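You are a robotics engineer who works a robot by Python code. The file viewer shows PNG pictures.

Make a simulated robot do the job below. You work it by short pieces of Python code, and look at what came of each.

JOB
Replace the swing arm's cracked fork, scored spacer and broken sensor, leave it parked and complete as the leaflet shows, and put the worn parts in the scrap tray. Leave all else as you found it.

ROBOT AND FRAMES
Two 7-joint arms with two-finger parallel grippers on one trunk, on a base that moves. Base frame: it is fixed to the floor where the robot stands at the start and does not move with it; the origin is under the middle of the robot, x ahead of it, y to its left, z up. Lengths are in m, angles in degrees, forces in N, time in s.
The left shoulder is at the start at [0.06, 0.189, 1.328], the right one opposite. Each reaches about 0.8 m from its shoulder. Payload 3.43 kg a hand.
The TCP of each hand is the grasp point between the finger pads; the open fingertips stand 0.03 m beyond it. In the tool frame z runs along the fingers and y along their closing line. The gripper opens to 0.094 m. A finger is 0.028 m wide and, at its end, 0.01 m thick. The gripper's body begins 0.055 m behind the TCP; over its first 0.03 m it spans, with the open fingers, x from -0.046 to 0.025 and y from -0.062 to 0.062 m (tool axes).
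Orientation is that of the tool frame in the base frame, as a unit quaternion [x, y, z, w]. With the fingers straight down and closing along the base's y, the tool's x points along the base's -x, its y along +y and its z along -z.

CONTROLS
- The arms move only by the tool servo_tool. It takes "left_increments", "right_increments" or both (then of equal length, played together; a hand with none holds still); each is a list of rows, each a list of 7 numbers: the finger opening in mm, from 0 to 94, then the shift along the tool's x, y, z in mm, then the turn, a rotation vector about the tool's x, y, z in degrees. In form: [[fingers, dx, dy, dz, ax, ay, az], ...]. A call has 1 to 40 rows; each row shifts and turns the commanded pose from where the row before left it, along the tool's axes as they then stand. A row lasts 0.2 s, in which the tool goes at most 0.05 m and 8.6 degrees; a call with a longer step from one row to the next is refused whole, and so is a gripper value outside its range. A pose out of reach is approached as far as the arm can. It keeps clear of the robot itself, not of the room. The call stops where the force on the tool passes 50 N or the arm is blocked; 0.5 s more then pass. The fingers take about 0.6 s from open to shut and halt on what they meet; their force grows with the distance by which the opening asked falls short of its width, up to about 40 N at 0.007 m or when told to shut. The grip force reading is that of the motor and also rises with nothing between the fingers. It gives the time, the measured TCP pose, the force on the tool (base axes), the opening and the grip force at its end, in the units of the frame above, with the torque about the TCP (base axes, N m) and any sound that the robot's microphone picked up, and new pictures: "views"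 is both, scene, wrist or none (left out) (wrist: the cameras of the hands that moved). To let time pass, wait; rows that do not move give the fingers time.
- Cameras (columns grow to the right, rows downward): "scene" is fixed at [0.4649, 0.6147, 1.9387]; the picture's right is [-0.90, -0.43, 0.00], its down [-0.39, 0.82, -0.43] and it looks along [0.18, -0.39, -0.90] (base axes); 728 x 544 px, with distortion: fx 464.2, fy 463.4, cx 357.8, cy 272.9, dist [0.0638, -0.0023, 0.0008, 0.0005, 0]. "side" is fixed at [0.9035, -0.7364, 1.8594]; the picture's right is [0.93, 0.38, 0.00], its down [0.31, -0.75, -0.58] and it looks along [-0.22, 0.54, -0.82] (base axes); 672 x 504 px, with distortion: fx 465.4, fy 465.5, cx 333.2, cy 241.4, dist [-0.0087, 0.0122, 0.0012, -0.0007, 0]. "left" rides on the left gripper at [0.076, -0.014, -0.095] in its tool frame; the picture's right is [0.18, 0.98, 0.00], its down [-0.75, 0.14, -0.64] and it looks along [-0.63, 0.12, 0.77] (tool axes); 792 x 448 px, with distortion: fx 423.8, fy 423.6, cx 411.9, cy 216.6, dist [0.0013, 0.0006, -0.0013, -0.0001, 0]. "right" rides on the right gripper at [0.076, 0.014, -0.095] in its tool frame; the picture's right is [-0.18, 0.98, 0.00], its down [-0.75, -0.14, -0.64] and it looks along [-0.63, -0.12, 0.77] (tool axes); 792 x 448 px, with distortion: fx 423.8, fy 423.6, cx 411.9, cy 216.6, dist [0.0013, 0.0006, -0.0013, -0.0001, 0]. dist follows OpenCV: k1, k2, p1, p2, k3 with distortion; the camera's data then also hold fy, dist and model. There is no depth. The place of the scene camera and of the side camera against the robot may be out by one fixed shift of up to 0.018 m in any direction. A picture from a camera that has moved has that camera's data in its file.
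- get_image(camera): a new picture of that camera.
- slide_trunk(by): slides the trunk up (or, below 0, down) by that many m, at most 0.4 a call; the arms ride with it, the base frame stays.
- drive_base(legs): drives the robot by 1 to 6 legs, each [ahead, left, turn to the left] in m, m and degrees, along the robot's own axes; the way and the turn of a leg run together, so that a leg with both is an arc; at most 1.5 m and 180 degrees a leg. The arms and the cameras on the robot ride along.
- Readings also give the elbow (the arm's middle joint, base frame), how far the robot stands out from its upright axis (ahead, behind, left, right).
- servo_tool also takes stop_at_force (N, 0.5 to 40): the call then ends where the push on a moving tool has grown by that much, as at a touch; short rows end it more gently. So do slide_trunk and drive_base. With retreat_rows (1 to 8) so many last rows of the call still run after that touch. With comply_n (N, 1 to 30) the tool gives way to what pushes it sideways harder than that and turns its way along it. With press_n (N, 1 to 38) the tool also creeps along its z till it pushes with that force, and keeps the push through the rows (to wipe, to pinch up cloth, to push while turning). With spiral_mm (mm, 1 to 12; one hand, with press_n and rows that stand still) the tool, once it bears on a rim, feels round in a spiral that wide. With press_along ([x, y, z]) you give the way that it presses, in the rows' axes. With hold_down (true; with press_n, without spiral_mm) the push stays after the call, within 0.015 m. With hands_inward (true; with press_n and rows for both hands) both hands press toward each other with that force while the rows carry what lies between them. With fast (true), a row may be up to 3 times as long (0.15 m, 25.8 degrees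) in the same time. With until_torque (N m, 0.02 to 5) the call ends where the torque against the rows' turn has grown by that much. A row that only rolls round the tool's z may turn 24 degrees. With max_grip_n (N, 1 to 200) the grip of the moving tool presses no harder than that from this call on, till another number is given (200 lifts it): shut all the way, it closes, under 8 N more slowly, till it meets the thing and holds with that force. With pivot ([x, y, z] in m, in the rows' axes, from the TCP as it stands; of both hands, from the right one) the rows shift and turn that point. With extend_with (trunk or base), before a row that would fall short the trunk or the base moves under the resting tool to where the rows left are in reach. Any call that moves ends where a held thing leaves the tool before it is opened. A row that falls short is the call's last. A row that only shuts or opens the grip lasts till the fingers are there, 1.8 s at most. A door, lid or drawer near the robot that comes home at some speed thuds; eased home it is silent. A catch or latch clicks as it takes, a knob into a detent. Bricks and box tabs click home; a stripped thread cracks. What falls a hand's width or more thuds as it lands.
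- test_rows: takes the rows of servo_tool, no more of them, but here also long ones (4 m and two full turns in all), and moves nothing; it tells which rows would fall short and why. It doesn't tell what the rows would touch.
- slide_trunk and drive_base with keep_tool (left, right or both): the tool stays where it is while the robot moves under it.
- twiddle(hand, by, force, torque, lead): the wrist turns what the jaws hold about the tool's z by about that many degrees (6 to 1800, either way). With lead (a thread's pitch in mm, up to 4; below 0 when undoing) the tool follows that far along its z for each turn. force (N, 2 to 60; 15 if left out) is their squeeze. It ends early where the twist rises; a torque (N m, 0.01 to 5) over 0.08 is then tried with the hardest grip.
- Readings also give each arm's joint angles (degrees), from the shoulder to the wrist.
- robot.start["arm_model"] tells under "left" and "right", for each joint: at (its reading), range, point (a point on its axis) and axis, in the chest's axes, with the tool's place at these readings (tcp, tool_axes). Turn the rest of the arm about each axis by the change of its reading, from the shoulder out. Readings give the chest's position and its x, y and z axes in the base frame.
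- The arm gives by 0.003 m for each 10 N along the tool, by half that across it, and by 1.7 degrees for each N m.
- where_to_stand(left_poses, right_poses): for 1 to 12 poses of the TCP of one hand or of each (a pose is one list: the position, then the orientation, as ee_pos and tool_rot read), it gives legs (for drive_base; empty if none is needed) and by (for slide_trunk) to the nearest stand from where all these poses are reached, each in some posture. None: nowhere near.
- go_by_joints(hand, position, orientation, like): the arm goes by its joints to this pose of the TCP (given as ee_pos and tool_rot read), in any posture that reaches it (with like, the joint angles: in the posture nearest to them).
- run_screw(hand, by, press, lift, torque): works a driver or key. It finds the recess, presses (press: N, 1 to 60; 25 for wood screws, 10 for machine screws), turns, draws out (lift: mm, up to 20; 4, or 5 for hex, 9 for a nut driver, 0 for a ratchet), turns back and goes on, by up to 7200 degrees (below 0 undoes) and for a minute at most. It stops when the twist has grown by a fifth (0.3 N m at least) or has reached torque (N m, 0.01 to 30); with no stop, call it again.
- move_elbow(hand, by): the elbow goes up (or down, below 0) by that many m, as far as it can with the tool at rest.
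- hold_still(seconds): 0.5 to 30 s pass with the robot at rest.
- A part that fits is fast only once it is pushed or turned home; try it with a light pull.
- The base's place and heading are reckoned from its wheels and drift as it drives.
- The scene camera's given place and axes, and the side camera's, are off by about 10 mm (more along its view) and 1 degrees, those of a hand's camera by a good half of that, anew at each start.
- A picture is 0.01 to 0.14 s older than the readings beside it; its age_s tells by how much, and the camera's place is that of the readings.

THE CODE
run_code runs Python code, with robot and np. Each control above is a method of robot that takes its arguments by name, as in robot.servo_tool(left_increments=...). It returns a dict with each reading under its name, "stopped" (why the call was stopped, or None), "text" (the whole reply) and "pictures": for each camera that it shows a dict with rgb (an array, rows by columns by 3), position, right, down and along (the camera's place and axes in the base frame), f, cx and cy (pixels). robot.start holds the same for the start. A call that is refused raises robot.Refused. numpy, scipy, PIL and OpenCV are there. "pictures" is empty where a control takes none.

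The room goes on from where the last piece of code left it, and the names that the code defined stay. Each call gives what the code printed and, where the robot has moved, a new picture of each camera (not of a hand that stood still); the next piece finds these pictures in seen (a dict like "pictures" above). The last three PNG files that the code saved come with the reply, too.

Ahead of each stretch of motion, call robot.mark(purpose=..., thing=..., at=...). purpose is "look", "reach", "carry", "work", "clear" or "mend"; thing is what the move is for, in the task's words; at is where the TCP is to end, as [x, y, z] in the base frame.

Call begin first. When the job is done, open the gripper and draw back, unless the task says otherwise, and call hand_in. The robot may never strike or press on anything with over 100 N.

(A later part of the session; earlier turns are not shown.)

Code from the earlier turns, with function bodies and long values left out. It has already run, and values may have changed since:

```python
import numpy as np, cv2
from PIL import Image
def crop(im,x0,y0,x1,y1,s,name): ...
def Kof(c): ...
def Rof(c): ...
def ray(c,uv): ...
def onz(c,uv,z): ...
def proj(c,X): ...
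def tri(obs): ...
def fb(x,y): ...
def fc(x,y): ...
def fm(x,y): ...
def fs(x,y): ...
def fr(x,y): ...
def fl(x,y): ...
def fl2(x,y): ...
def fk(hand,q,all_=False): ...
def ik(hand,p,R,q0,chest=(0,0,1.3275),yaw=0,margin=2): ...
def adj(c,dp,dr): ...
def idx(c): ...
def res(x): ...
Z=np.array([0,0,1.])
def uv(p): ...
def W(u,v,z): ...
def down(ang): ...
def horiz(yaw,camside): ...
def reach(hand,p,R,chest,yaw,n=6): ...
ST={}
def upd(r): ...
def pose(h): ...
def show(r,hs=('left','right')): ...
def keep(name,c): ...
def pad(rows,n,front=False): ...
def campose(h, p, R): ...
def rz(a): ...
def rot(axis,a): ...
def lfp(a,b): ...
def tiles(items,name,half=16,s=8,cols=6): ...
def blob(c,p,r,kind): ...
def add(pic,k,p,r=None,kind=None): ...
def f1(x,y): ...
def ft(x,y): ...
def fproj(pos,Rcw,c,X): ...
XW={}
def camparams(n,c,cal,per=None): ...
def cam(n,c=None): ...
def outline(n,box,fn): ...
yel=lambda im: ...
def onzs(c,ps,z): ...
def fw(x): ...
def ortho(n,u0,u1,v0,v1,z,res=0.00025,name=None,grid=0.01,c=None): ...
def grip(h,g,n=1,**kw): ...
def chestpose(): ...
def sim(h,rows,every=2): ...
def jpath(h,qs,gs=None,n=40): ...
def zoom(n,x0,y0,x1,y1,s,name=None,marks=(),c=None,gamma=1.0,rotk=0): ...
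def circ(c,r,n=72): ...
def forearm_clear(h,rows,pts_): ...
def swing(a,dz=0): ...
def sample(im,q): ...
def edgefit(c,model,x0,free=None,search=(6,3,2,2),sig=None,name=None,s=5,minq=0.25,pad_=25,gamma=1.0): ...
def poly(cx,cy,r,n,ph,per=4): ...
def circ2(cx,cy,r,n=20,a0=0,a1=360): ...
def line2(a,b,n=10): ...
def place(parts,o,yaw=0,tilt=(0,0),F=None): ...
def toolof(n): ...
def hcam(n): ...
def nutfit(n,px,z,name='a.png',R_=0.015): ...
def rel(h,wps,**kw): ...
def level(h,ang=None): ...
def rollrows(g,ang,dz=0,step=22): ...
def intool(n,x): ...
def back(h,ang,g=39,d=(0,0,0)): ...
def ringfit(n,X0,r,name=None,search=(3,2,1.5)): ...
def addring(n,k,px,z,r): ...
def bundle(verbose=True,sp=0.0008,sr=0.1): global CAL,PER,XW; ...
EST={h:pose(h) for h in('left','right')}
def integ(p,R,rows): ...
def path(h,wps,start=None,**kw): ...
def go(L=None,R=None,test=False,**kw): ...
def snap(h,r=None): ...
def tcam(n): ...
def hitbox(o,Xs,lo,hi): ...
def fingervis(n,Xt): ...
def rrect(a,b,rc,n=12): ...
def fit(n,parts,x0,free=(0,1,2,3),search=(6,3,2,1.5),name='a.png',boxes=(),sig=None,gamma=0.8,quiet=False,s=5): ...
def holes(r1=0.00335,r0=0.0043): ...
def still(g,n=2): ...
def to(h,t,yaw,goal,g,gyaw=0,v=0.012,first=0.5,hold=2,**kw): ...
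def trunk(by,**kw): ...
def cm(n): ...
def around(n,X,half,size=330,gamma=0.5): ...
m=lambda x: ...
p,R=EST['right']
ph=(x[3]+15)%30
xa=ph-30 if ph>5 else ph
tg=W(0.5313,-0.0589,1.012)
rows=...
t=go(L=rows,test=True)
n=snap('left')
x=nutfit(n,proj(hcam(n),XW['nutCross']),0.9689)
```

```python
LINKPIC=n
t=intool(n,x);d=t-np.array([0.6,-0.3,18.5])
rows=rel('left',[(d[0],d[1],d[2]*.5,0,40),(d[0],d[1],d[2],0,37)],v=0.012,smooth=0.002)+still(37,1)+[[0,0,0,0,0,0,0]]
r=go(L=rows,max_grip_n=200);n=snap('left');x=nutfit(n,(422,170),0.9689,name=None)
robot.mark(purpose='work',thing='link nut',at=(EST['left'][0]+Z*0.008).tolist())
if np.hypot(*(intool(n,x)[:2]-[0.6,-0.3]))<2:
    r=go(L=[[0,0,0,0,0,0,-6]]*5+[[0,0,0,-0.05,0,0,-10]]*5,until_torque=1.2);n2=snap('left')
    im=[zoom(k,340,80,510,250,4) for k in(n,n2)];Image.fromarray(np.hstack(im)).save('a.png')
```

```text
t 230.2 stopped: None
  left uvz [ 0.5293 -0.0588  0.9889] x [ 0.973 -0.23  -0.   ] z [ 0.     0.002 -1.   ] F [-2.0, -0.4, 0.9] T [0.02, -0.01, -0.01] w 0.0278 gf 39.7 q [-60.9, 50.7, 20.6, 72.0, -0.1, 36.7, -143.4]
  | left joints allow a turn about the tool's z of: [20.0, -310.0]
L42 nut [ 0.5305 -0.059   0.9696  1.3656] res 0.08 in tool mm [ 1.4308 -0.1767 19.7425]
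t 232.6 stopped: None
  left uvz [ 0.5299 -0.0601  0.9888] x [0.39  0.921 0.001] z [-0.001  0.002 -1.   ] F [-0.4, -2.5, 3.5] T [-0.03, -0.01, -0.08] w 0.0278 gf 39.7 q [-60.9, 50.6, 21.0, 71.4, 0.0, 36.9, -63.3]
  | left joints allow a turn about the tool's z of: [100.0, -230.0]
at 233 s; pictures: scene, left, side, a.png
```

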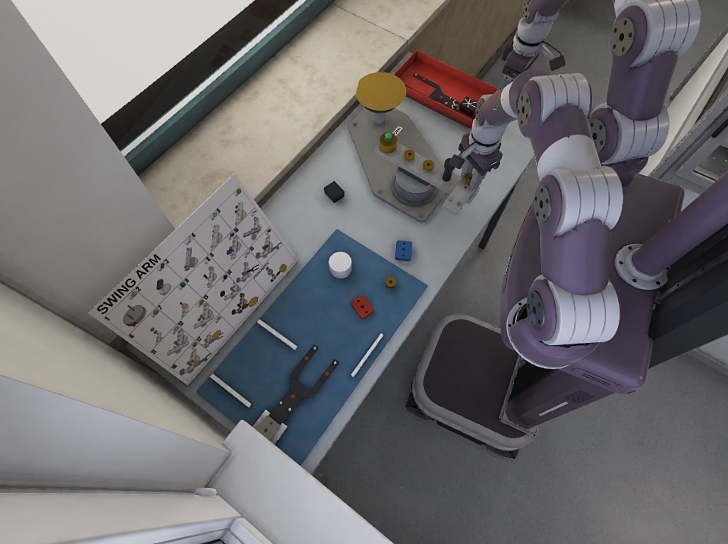

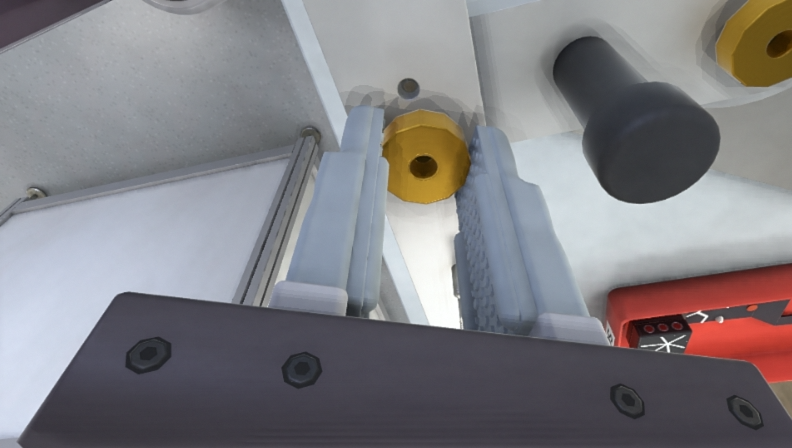

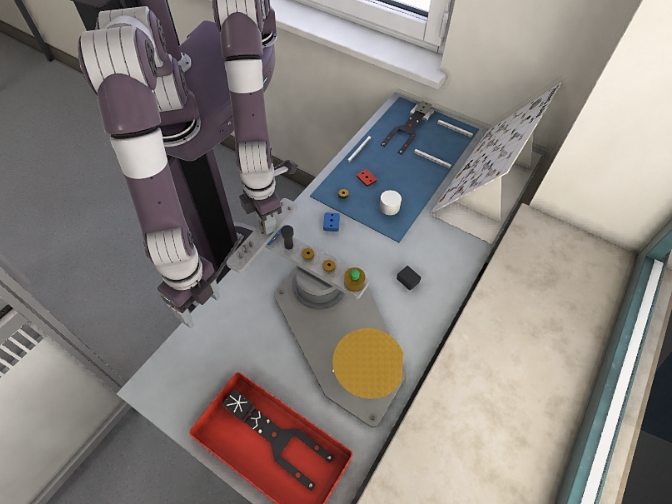

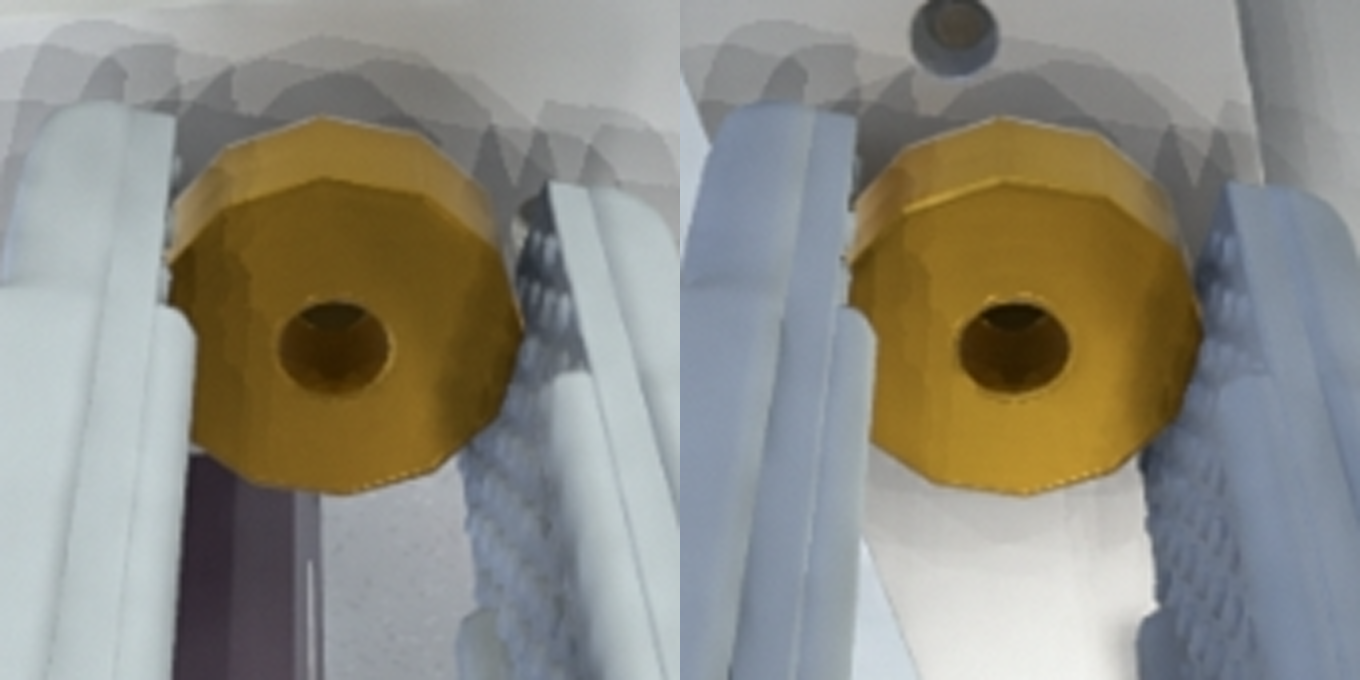

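```python
def brief(r,h='left'): print('   F',r.get(h+'_mean force',r[h+'_force']),'T',r[h+'_wrist_torque'],'w',r[h+'_grip_width'],'z',r[h+'_ee_pos'][2],r['stopped'])
import io,contextlib
def quiet(f,*a,**k):
    with contextlib.redirect_stdout(io.StringIO()): return f(*a,**k)
r=quiet(go,L=rollrows(0,-223,-1.6),until_torque=0.5,max_grip_n=30);brief(r)
for i in range(3):
    r=quiet(back,'left',320);brief(r)
    r=quiet(go,L=rollrows(0,-320,-1.4),until_torque=0.5);brief(r)
    if r['stopped']: break
r=quiet(back,'left',320);brief(r)
r=go(L=rollrows(0,-320,-2.6)+still(0),until_torque=0.5);brief(r);n=snap('left');x=nutfit(n,(422,168),0.975)
```

```text
F [2.2, 1.6, -2.2] T [-0.03, -0.05, -0.03] w 0.0269 z 0.9911 None
   F [-0.5, 0.2, 0.0] T [0.0, -0.01, 0.0] w 0.0273 z 0.9895 None
   F [0.4, 2.5, 2.3] T [-0.02, 0.0, -0.02] w 0.0273 z 0.9918 None
   F [-0.8, -0.5, 0.3] T [0.01, 0.07, -0.05] w 0.0275 z 0.9911 None
   F [0.3, 2.2, 0.0] T [0.01, 0.01, -0.09] w 0.0272 z 0.9927 None
   F [-1.8, 1.4, 0.1] T [-0.06, -0.01, 0.02] w 0.0272 z 0.9931 None
   F [1.4, 1.7, -0.1] T [-0.03, -0.09, 0.02] w 0.0272 z 0.9938 None
   F [1.4, -1.1, 0.3] T [-0.01, -0.06, -0.02] w 0.0273 z 0.9939 None
t 269.7 stopped: None
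  left uvz [ 0.53   -0.0581  0.9967] x [ 0.342 -0.94   0.003] z [ 0.003 -0.002 -1.   ] F [0.8, 1.1, -1.4] T [0.02, -0.05, 0.01] w 0.0272 gf 27.9 q [-60.8, 47.6, 25.4, 69.2, 0.0, 37.4, 159.7]
  | left joints allow a turn about the tool's z of: [330.0, -10.0]
   F [1.47, 0.31, -0.31] T [0.02, -0.05, 0.01] w 0.0272 z 0.9967 None
L44 nut [ 0.5304 -0.0587  0.9765 12.5387] res 0.26 in tool mm [ 0.9142 -0.1932 20.776 ]
at 270 s; pictures: scene, left, side, a.png
```

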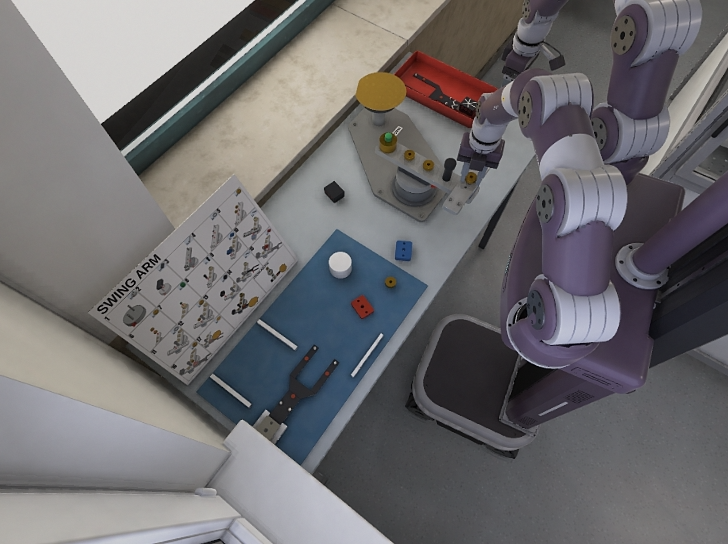

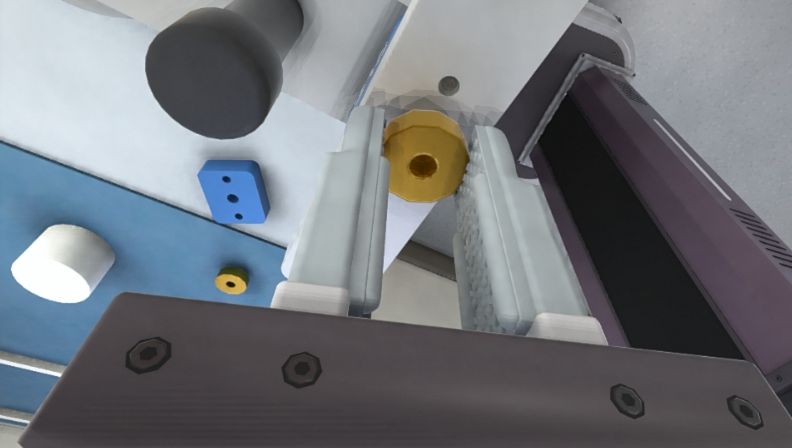

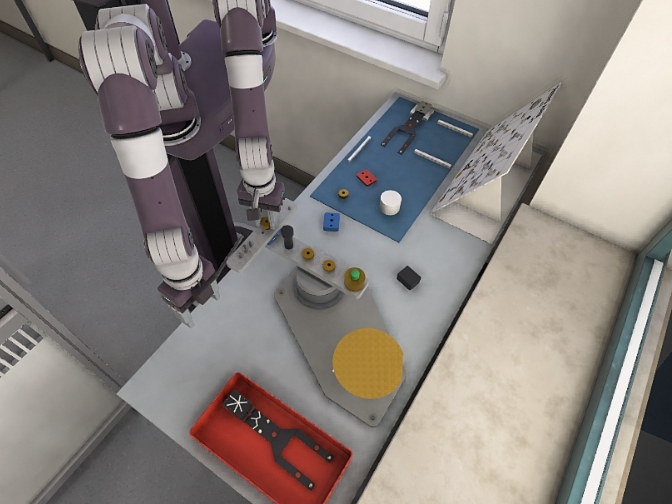

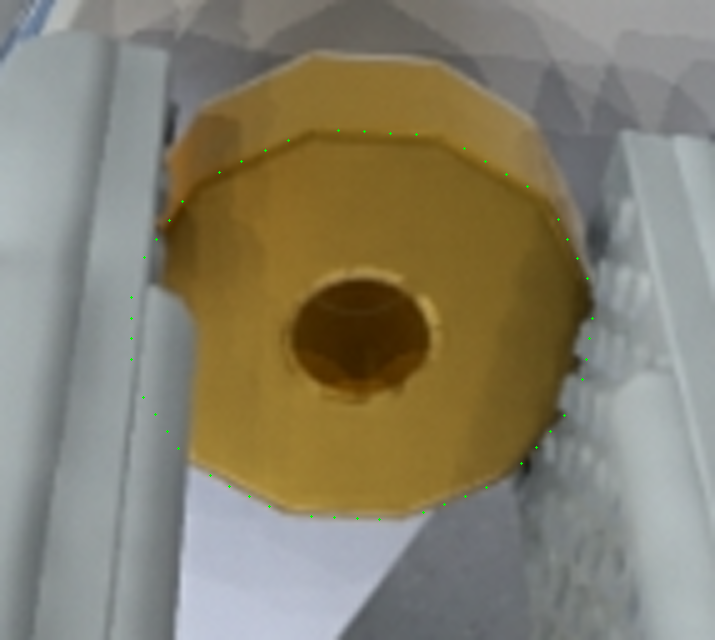

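```python
NUTC_OFF=EST['left']
NP2=W(0.515,0.27,0.8435)
robot.mark(purpose='carry',thing='link nut',at=NP2.tolist())
r=go(L=[[0,0,0,-d,0,0,0] for d in(1.5,2.5,4,5,5,5,5,4)],stop_at_force=4);n=snap('left');NUTC_UP=n
zoom(n,330,30,530,230,5,'a.png');
```

```text
t 271.8 stopped: None
  left uvz [ 0.5293 -0.0587  1.029 ] x [ 0.34  -0.941  0.003] z [ 0.001 -0.003 -1.   ] F [0.2, -0.5, -2.0] T [0.0, 0.04, 0.0] w 0.0272 gf 27.1 q [-60.8, 43.6, 24.6, 71.2, 0.2, 40.3, 159.4]
  | left joints allow a turn about the tool's z of: [330.0, -10.0]
at 272 s; pictures: scene, left, side, a.png
```

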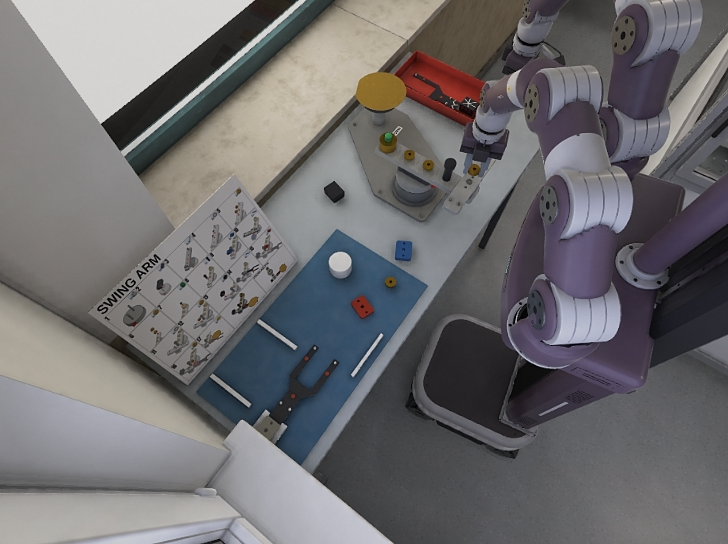

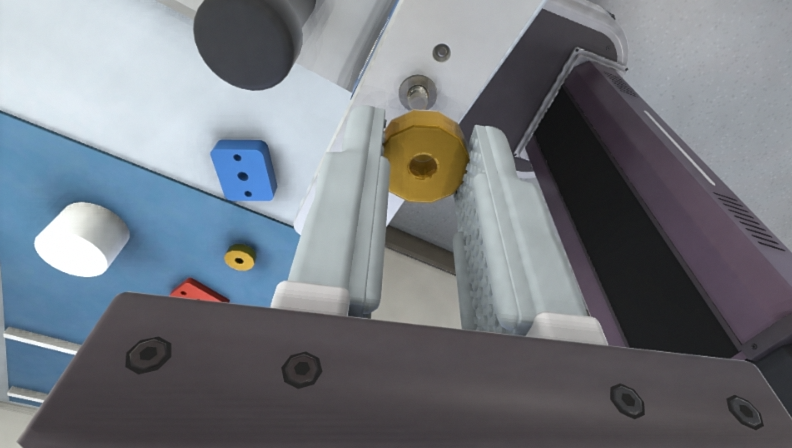

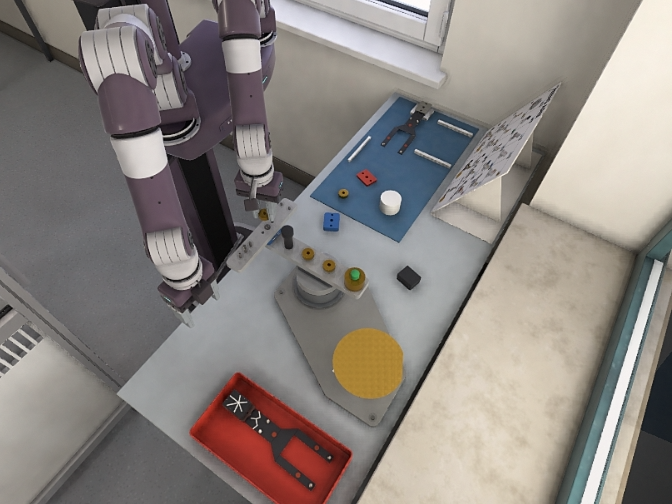

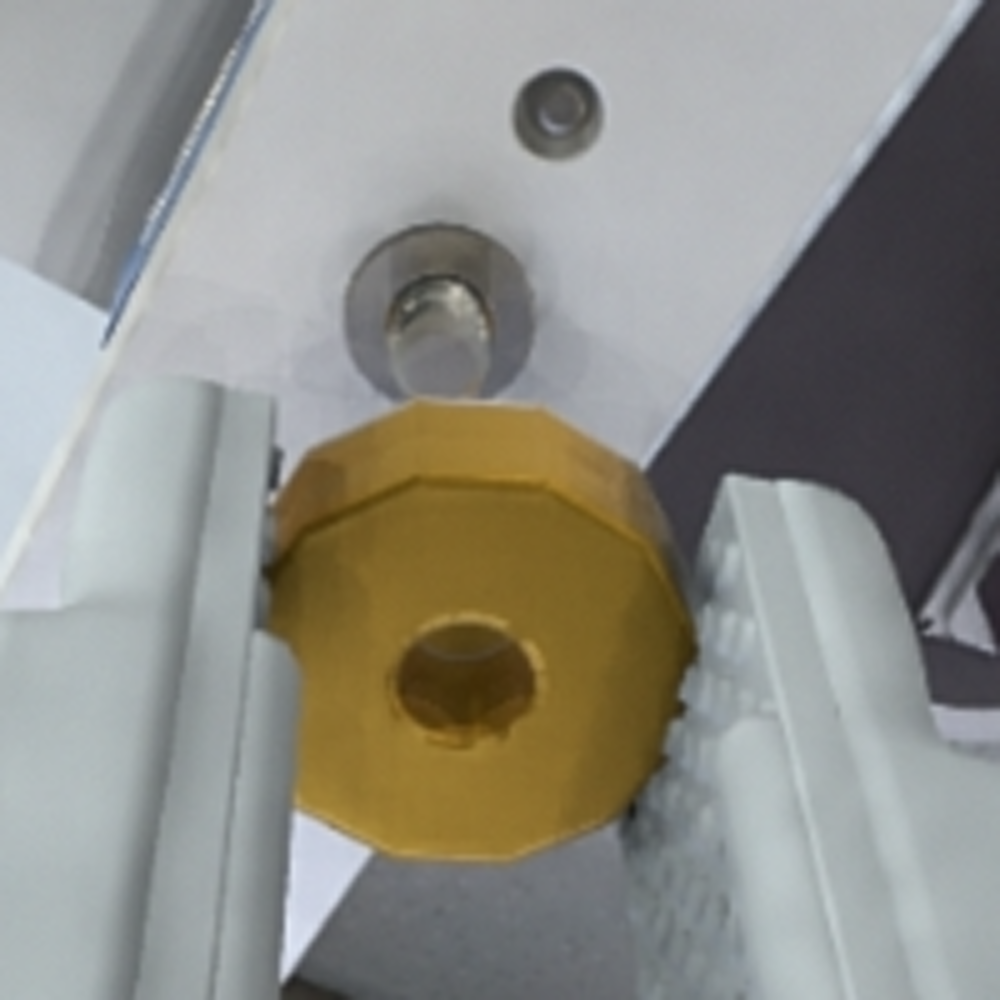

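```python
NP2=W(0.635,0.22,0.8445)
rows=path('left',[(W(0.535,-0.02,1.04),down(283),None),(W(0.60,0.15,1.0),down(235),None),(NP2+Z*0.06,down(220),None),(NP2,None,None)],v=0.042,w=7.8,smooth=0.04)
t=go(L=rows,test=True)
robot.mark(purpose='carry',thing='link nut',at=NP2.tolist())
r=go(L=rows)
r=go(L=[[0,0,0,1.5,0,0,0]]*6,stop_at_force=3);n=snap('left');NUT2=EST['left']
ortho(LINKPIC,0.49,0.575,-0.21,0.06,0.9526,res=0.00018,grid=0.005,c=hcam(LINKPIC),name='b.png');
```

```text
13 rows: every row is in reach
t 274.8 stopped: None
  left uvz [0.6343 0.2214 0.8436] x [-0.767 -0.642  0.   ] z [ 0.001 -0.002 -1.   ] F [0.2, -0.1, 0.1] T [0.0, 0.04, 0.02] w 0.0272 gf 27.4 q [-22.5, 65.4, 28.9, 67.5, 0.3, 17.9, 51.0]
  | left joints allow a turn about the tool's z of: [220.0, -120.0]
t 276.4 stopped: stopped in row 6 (left hand): the force on the tool changed by as much as was asked; the commanded pose now lies on the row's line, as far along as the tool got
  left uvz [0.6349 0.2189 0.8401] x [-0.767 -0.642 -0.   ] z [ 0.  0. -1.] F [0.6, 0.5, -0.1] T [0.04, 0.02, 0.01] w 0.0272 gf 28.3 q [-22.8, 66.7, 28.5, 66.3, 0.3, 18.5, 51.3]
  | left joints allow a turn about the tool's z of: [220.0, -120.0]
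  | stopped in row 6 (left hand): the force on the tool changed by as much as was asked; the commanded pose now lies on the row's line, as far along as the tool got
at 276 s; pictures: scene, left, side, b.png
```

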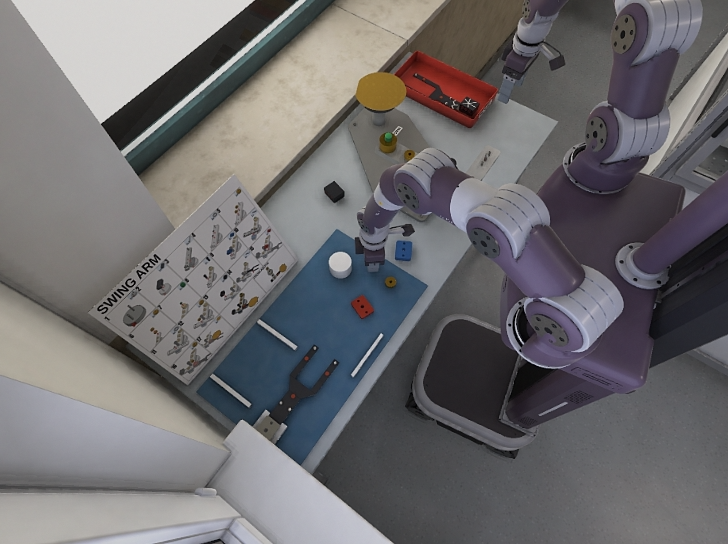

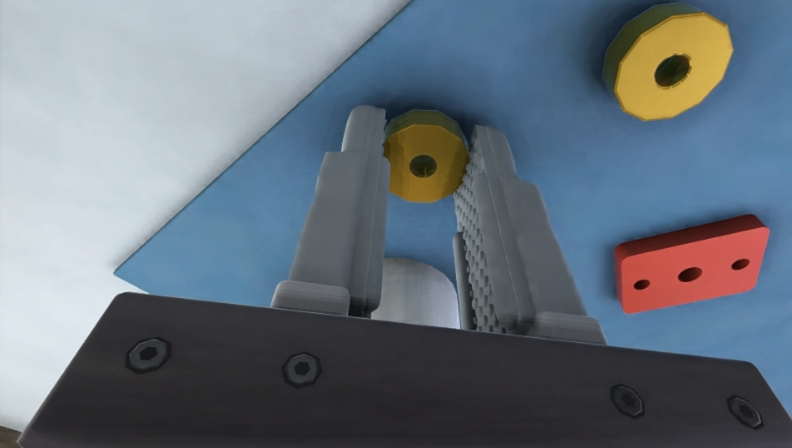

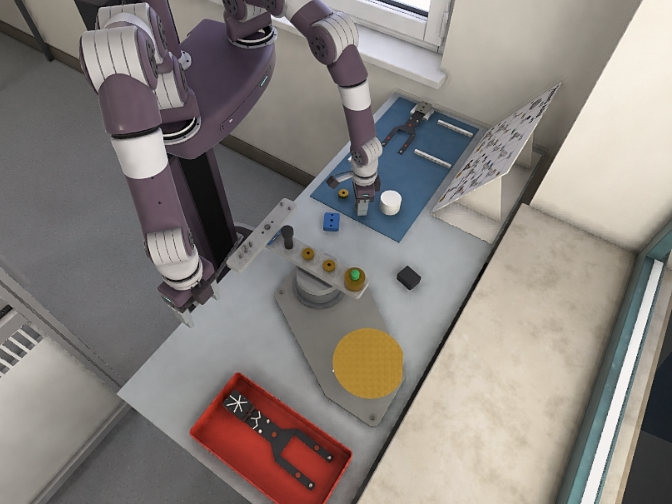

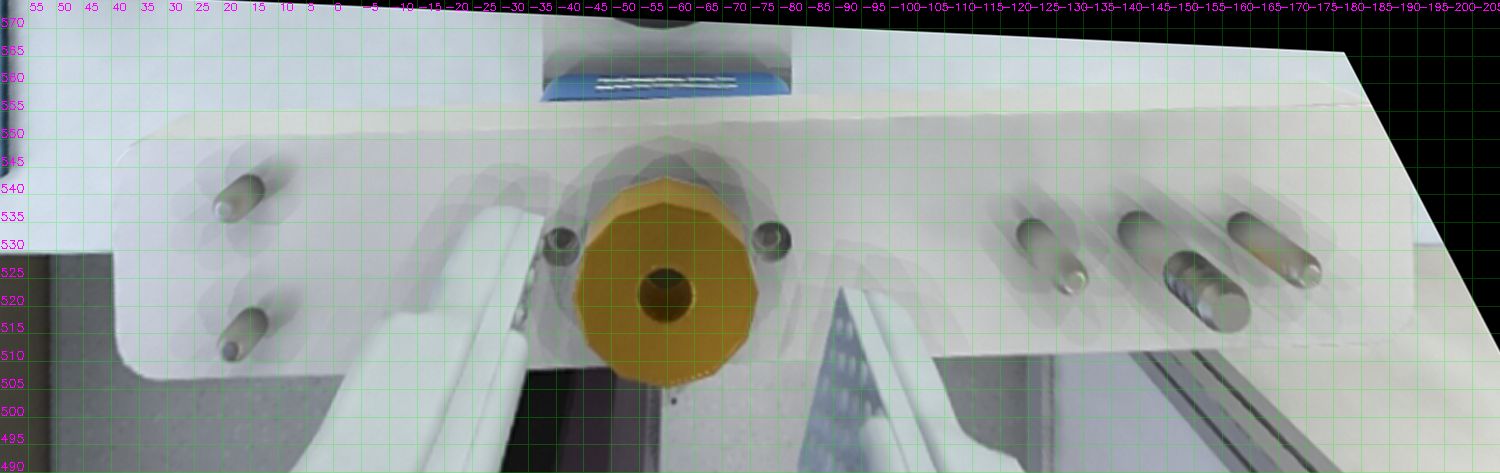

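```python
p,R=EST['left']
tg=W(0.5325,-0.099,1.0)
rows=[[40,0,0,0,0,0,0]]+path('left',[(p+Z*0.06,None,42),(W(0.57,0.12,1.03),down(150),54),(tg+W(0,0.03,0.035),down(91.6),54),(tg,None,54)],g0=40,v=0.042,w=7.8,smooth=0.03)+still(54)
t=go(L=rows,test=True)
robot.mark(purpose='reach',thing='cross link',at=(tg-Z*0.03).tolist())
r=go(L=rows);n=snap('left')
# link frame: origin at its centre hole, x toward the sensor end
LINK=[(line2((-.125,-.022),(.03,-.022),30),0),(line2((.03,.022),(-.125,.022),30),0)]+holes(.0035,0)
xl,t,yw=fit(n,LINK,[0.5313,-0.0589,0.9526,91.6],sig=[.003,.003,.001,2,1,1],search=(4,2,1.5))
```

```text
24 rows: every row is in reach
t 281.5 stopped: None
  left uvz [ 0.5338 -0.098   0.9999] x [-0.028  1.     0.001] z [-0.002  0.001 -1.   ] F [0.1, 0.2, 0.3] T [-0.01, -0.01, 0.04] w 0.0544 gf 0.1 q [-63.5, 56.3, 17.4, 62.5, 0.0, 43.8, -36.0]
  | left joints allow a turn about the tool's z of: [130.0, -200.0]
L47 world [ 0.5312 -0.0587  0.9506] [91.52  0.    0.  ] | tool [39.66 -1.68 47.96] yaw 0.12 res 0.18 n 88
at 282 s; pictures: scene, left, side, a.png
```

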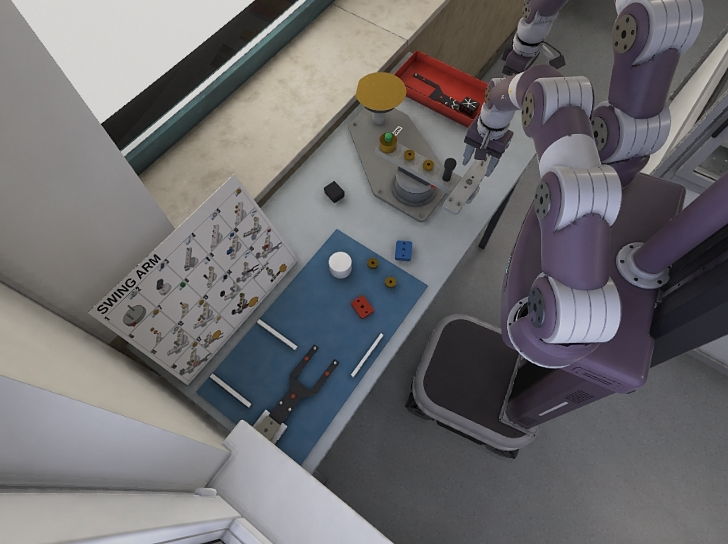

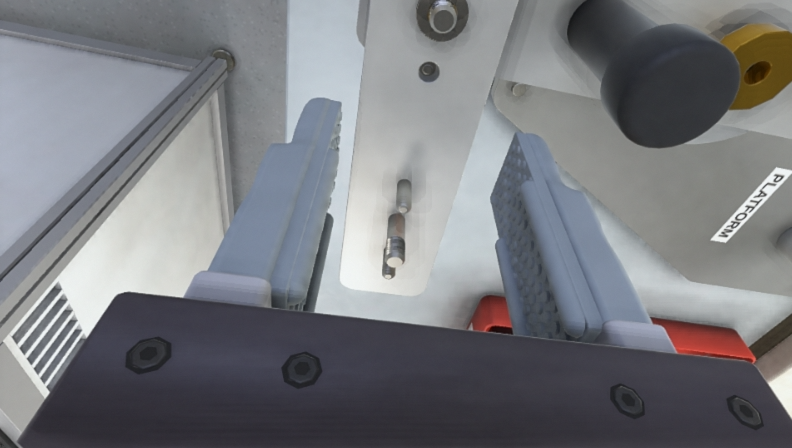

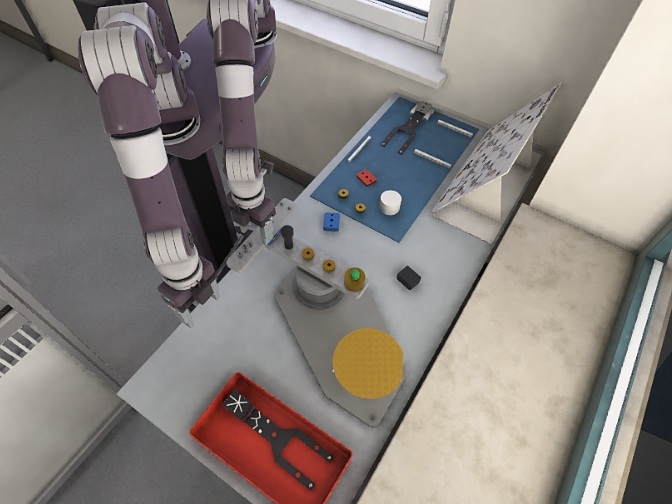

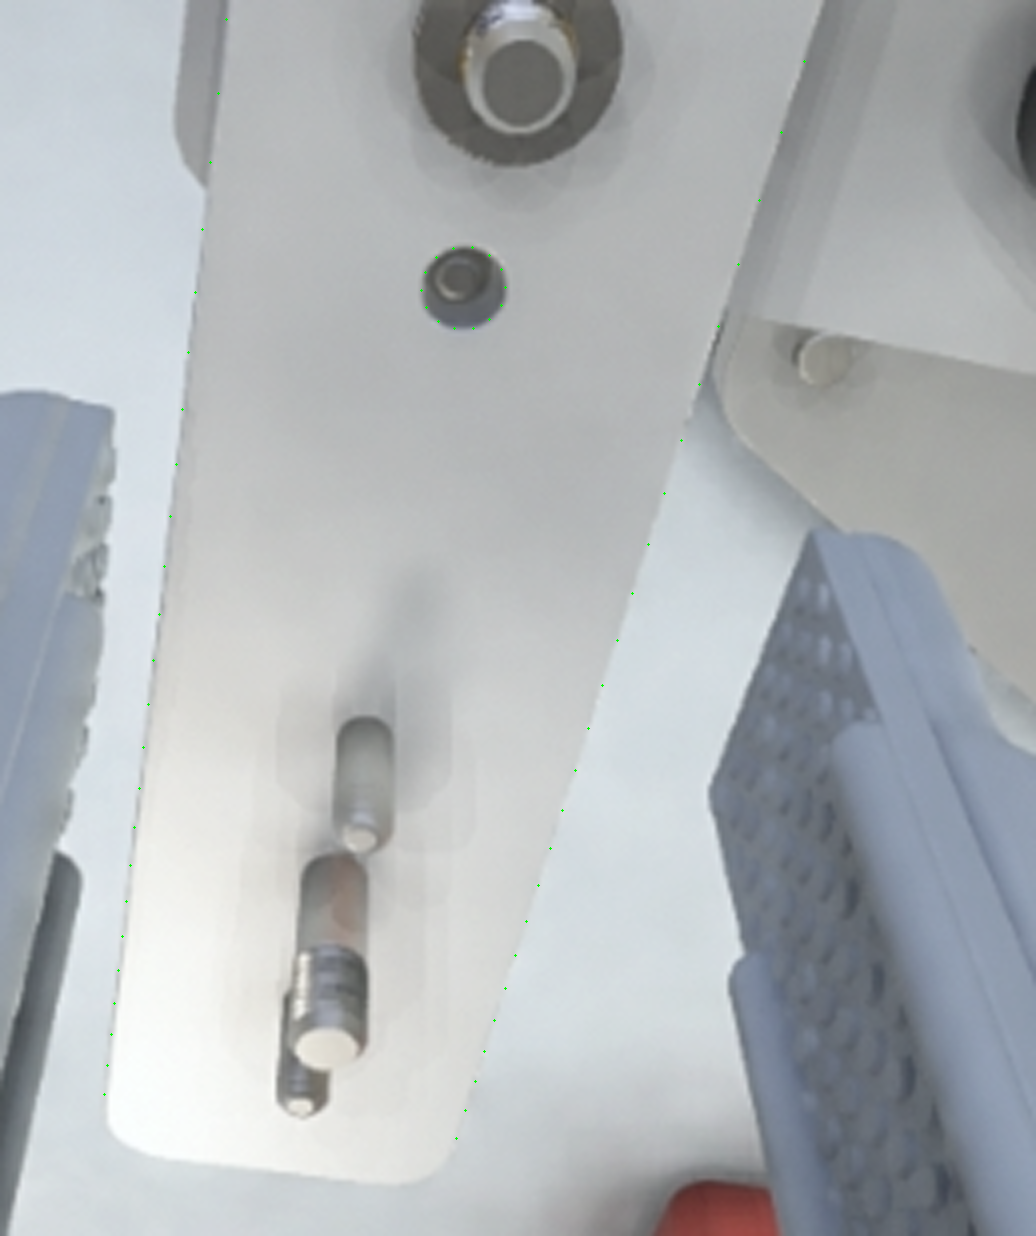

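```python
rows=rel('left',[(1,-0.7,15,0,52),(1,-0.7,29.3,0,50)],v=0.012,smooth=0.002)+still(50,1)+[[0,0,0,0,0,0,0]]
r=go(L=rows,max_grip_n=200);n=snap('left');LINK_G=(n,EST['left'])
xl,t,yw=fit(n,LINK,xl,sig=[.003,.003,.002,2,1,1],search=(4,2,1.5),name=None)
if 0.0415<ST['left_grip_width']<0.0445 and np.hypot(*ST['left_force'][:2])<8:
    robot.mark(purpose='carry',thing='cross link',at=W(0.56,0.30,1.0).tolist())
    r=go(L=[[0,0,0,-1.5,0,0,0]]*4+still(0),stop_at_force=10);brief(r);n=snap('left');LINK_6=(n,EST['left'])
```

```text
t 283.5 stopped: None
  left uvz [ 0.5322 -0.0976  0.9723] x [-0.03   1.     0.001] z [-0.004  0.001 -1.   ] F [-1.2, -0.1, -0.3] T [0.17, 0.09, 0.02] w 0.0437 gf 39.3 q [-63.4, 58.8, 17.9, 61.3, 0.2, 42.1, -36.2]
  | left joints allow a turn about the tool's z of: [130.0, -200.0]
L48 world [ 0.5319 -0.0584  0.9521] [91.61  0.    0.  ] | tool [38.91 -0.08 18.98] yaw 0.07 res 0.1 n 67
t 284.9 stopped: None
  left uvz [ 0.5317 -0.0981  0.9756] x [-0.031  1.     0.   ] z [ 0.  0. -1.] F [-1.3, 2.0, -5.6] T [-0.1, 0.07, 0.02] w 0.0437 gf 40.0 q [-63.5, 58.1, 17.9, 61.7, 0.0, 42.2, -36.0]
  | left joints allow a turn about the tool's z of: [130.0, -200.0]
   F [-1.77, 0.51, -5.29] T [-0.1, 0.07, 0.02] w 0.0437 z 0.9756 None
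at 285 s; pictures: scene, left, side
```

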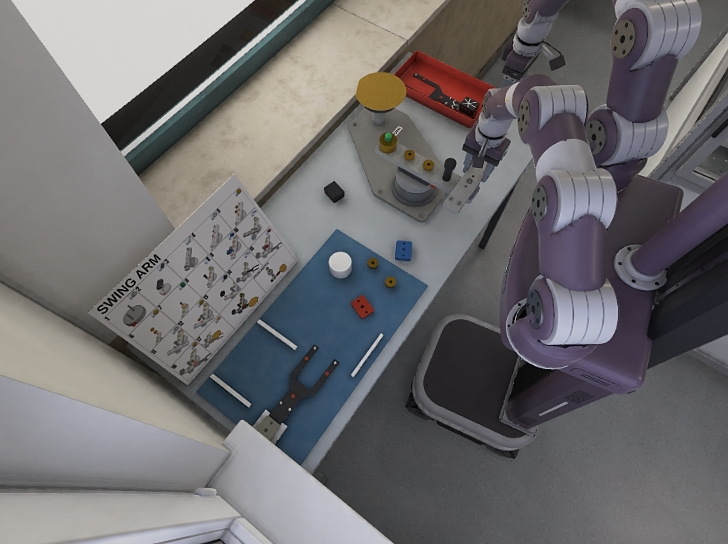

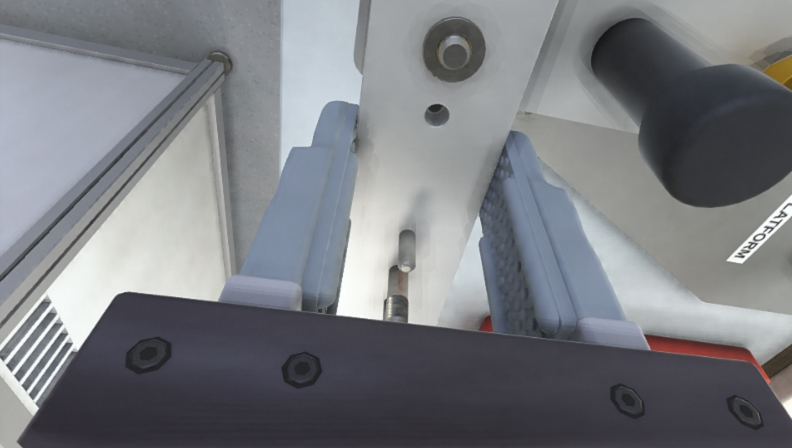

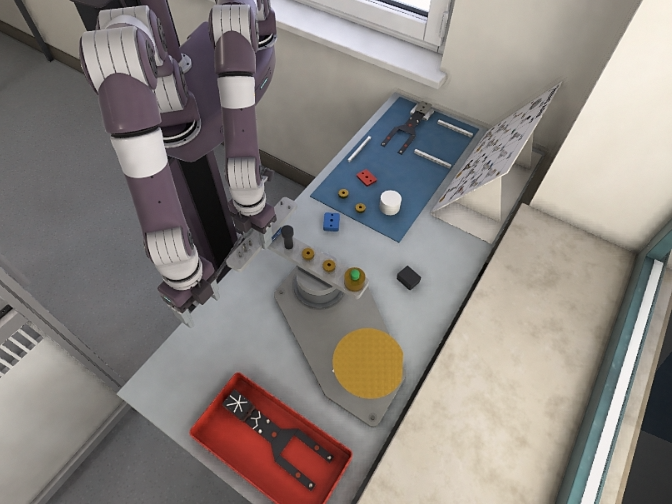

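```python
r=go(L=[[0,0,0,-2.5,0,0,0]]*8+still(0),stop_at_force=8);brief(r);n=snap('left');LINK_UP=(n,EST['left'])
keep('sd6',robot.get_image(camera='side')['pictures']['side'])
Image.fromarray(np.hstack([zoom(k,340,0,560,160,3) for k in(LINK_G[0],n)])).save('a.png')
zoom('sd6',215,180,325,280,8,'b.png');
```

```text
t 287.2 stopped: None
  left uvz [ 0.5318 -0.0991  0.9971] x [-0.031  1.     0.002] z [ 0.001  0.002 -1.   ] F [-0.8, 0.1, -3.4] T [-0.1, -0.03, 0.01] w 0.0437 gf 40.0 q [-63.5, 55.2, 17.7, 63.3, -0.1, 43.5, -35.9]
  | left joints allow a turn about the tool's z of: [130.0, -200.0]
   F [0.06, -0.1, -3.95] T [-0.1, -0.03, 0.01] w 0.0437 z 0.9971 None
at 287 s; pictures: scene, left, side, a.png, b.png
```

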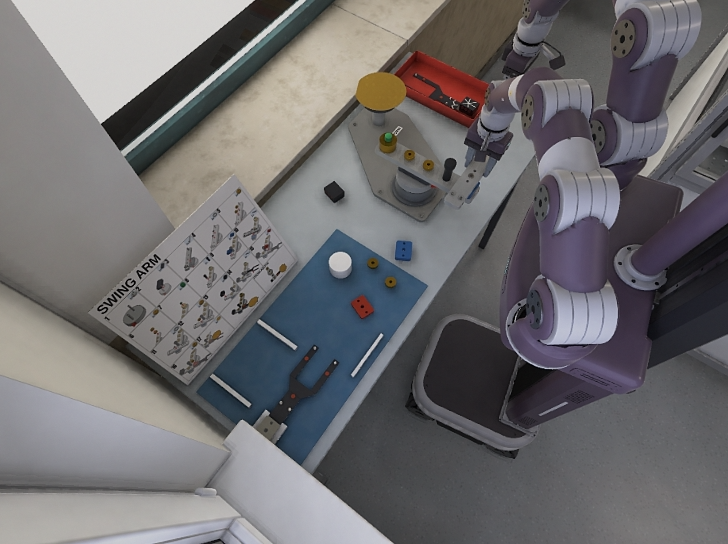

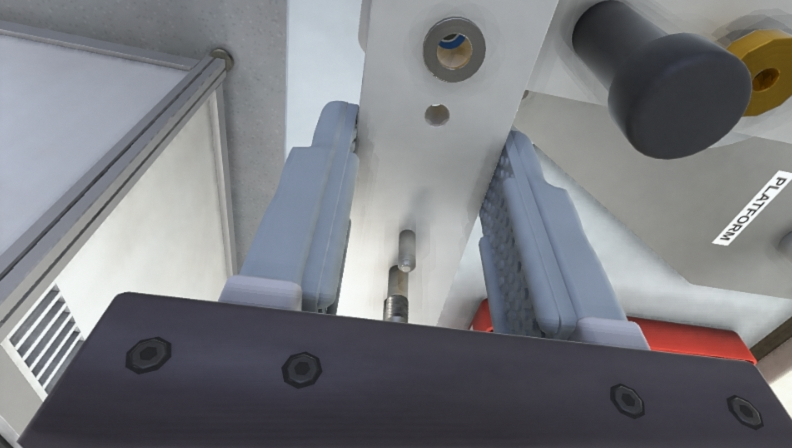

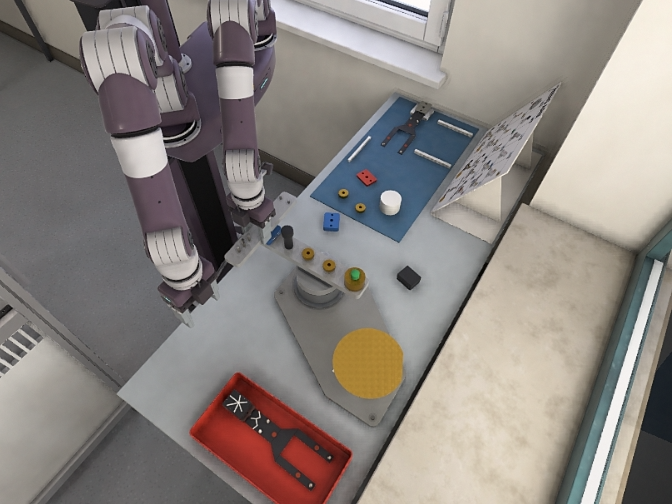

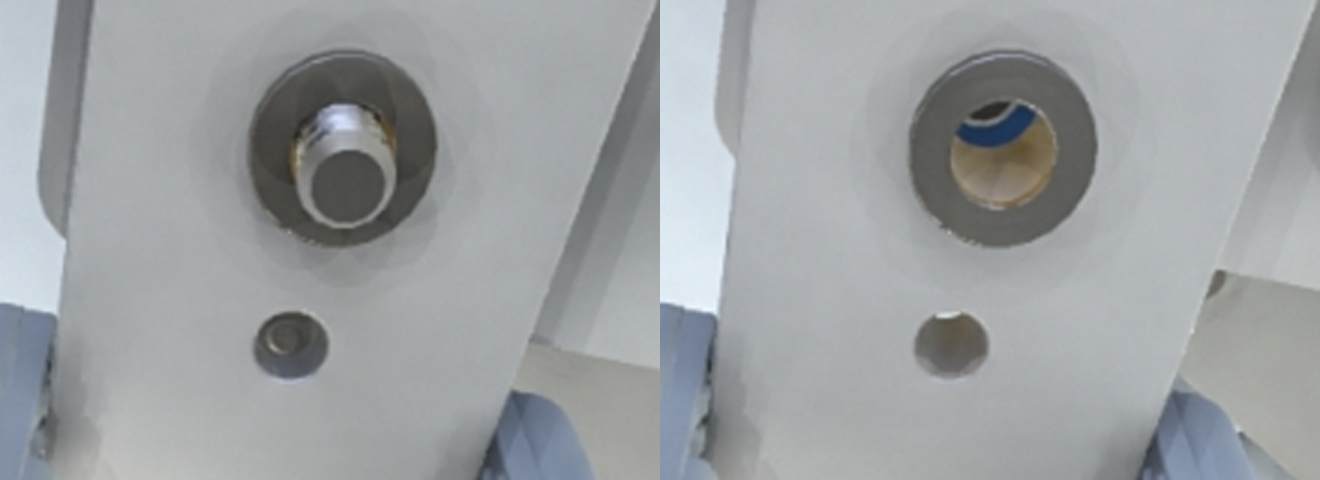

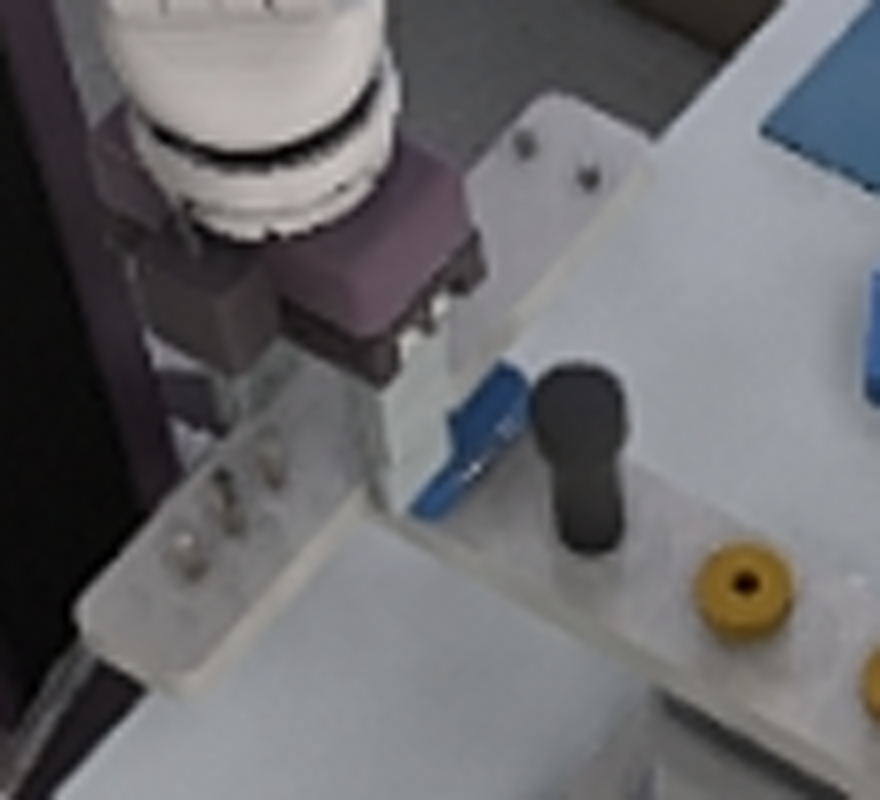

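```python
p,R=EST['left'];tg=W(0.54,0.36,1.03)
robot.mark(purpose='carry',thing='cross link',at=tg.tolist())
def smoothstart(rows):
    a=np.array(rows[0]);h1=[a[0],*(a[1:]*0.35)];h2=[a[0],*(a[1:]*0.65)]
    return [list(map(float,h1)),list(map(float,h2))]+rows[1:]
rows=smoothstart(path('left',[(p+W(-0.002,0.005,0.03),R,None),(tg,R,None)],v=0.032,smooth=0.02))
r=go(L=rows);n=snap('left');zoom(n,340,0,560,160,3,'b.png')
tg=W(0.5313,-0.0589,0.9925)
rows=path('right',[(tg+W(0,-0.02,0.045),down(180.5),66),(tg,None,66)],v=0.04,smooth=0.03)+still(66)
t=go(R=rows,test=True)
robot.mark(purpose='reach',thing='scored spacer',at=(tg-Z*0.033).tolist())
r=go(R=rows);n=snap('right')
SPACER=rrect(.054,.044,.005)+holes(.0035,0)
xp,t,yw=fit(n,rrect(.054,.044,.005),[0.5313,-0.0589,0.9426,90.5],search=(5,3,1.5))
```

```text
t 291.2 stopped: None
  left uvz [0.5395 0.362  1.0298] x [-0.028  1.     0.002] z [ 0.001  0.002 -1.   ] F [-0.1, 0.2, -4.0] T [-0.07, 0.0, -0.02] w 0.0437 gf 39.9 q [-0.7, 19.0, 36.4, 106.3, 0.3, 18.0, -99.1]
  | left joints allow a turn about the tool's z of: [70.0, -270.0]
12 rows: every row is in reach
t 294.3 stopped: None
  right uvz [ 0.5296 -0.0591  0.9912] x [-1.    -0.001 -0.   ] z [ 0.    -0.002 -1.   ] F [-1.1, -0.5, 0.0] T [0.01, 0.01, 0.04] w 0.0656 gf 0.1 q [9.5, 11.8, 50.7, 115.4, -2.4, 2.1, 4.0]
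  | right joints allow a turn about the tool's z of: [330.0, -330.0]
R16 world [ 0.5319 -0.0591  0.9385] [90.51  0.    0.  ] | tool [-0.89 -0.38 54.44] yaw 89.65 res 0.15 n 60
at 294 s; pictures: scene, right, left, side, b.png, a.png
```

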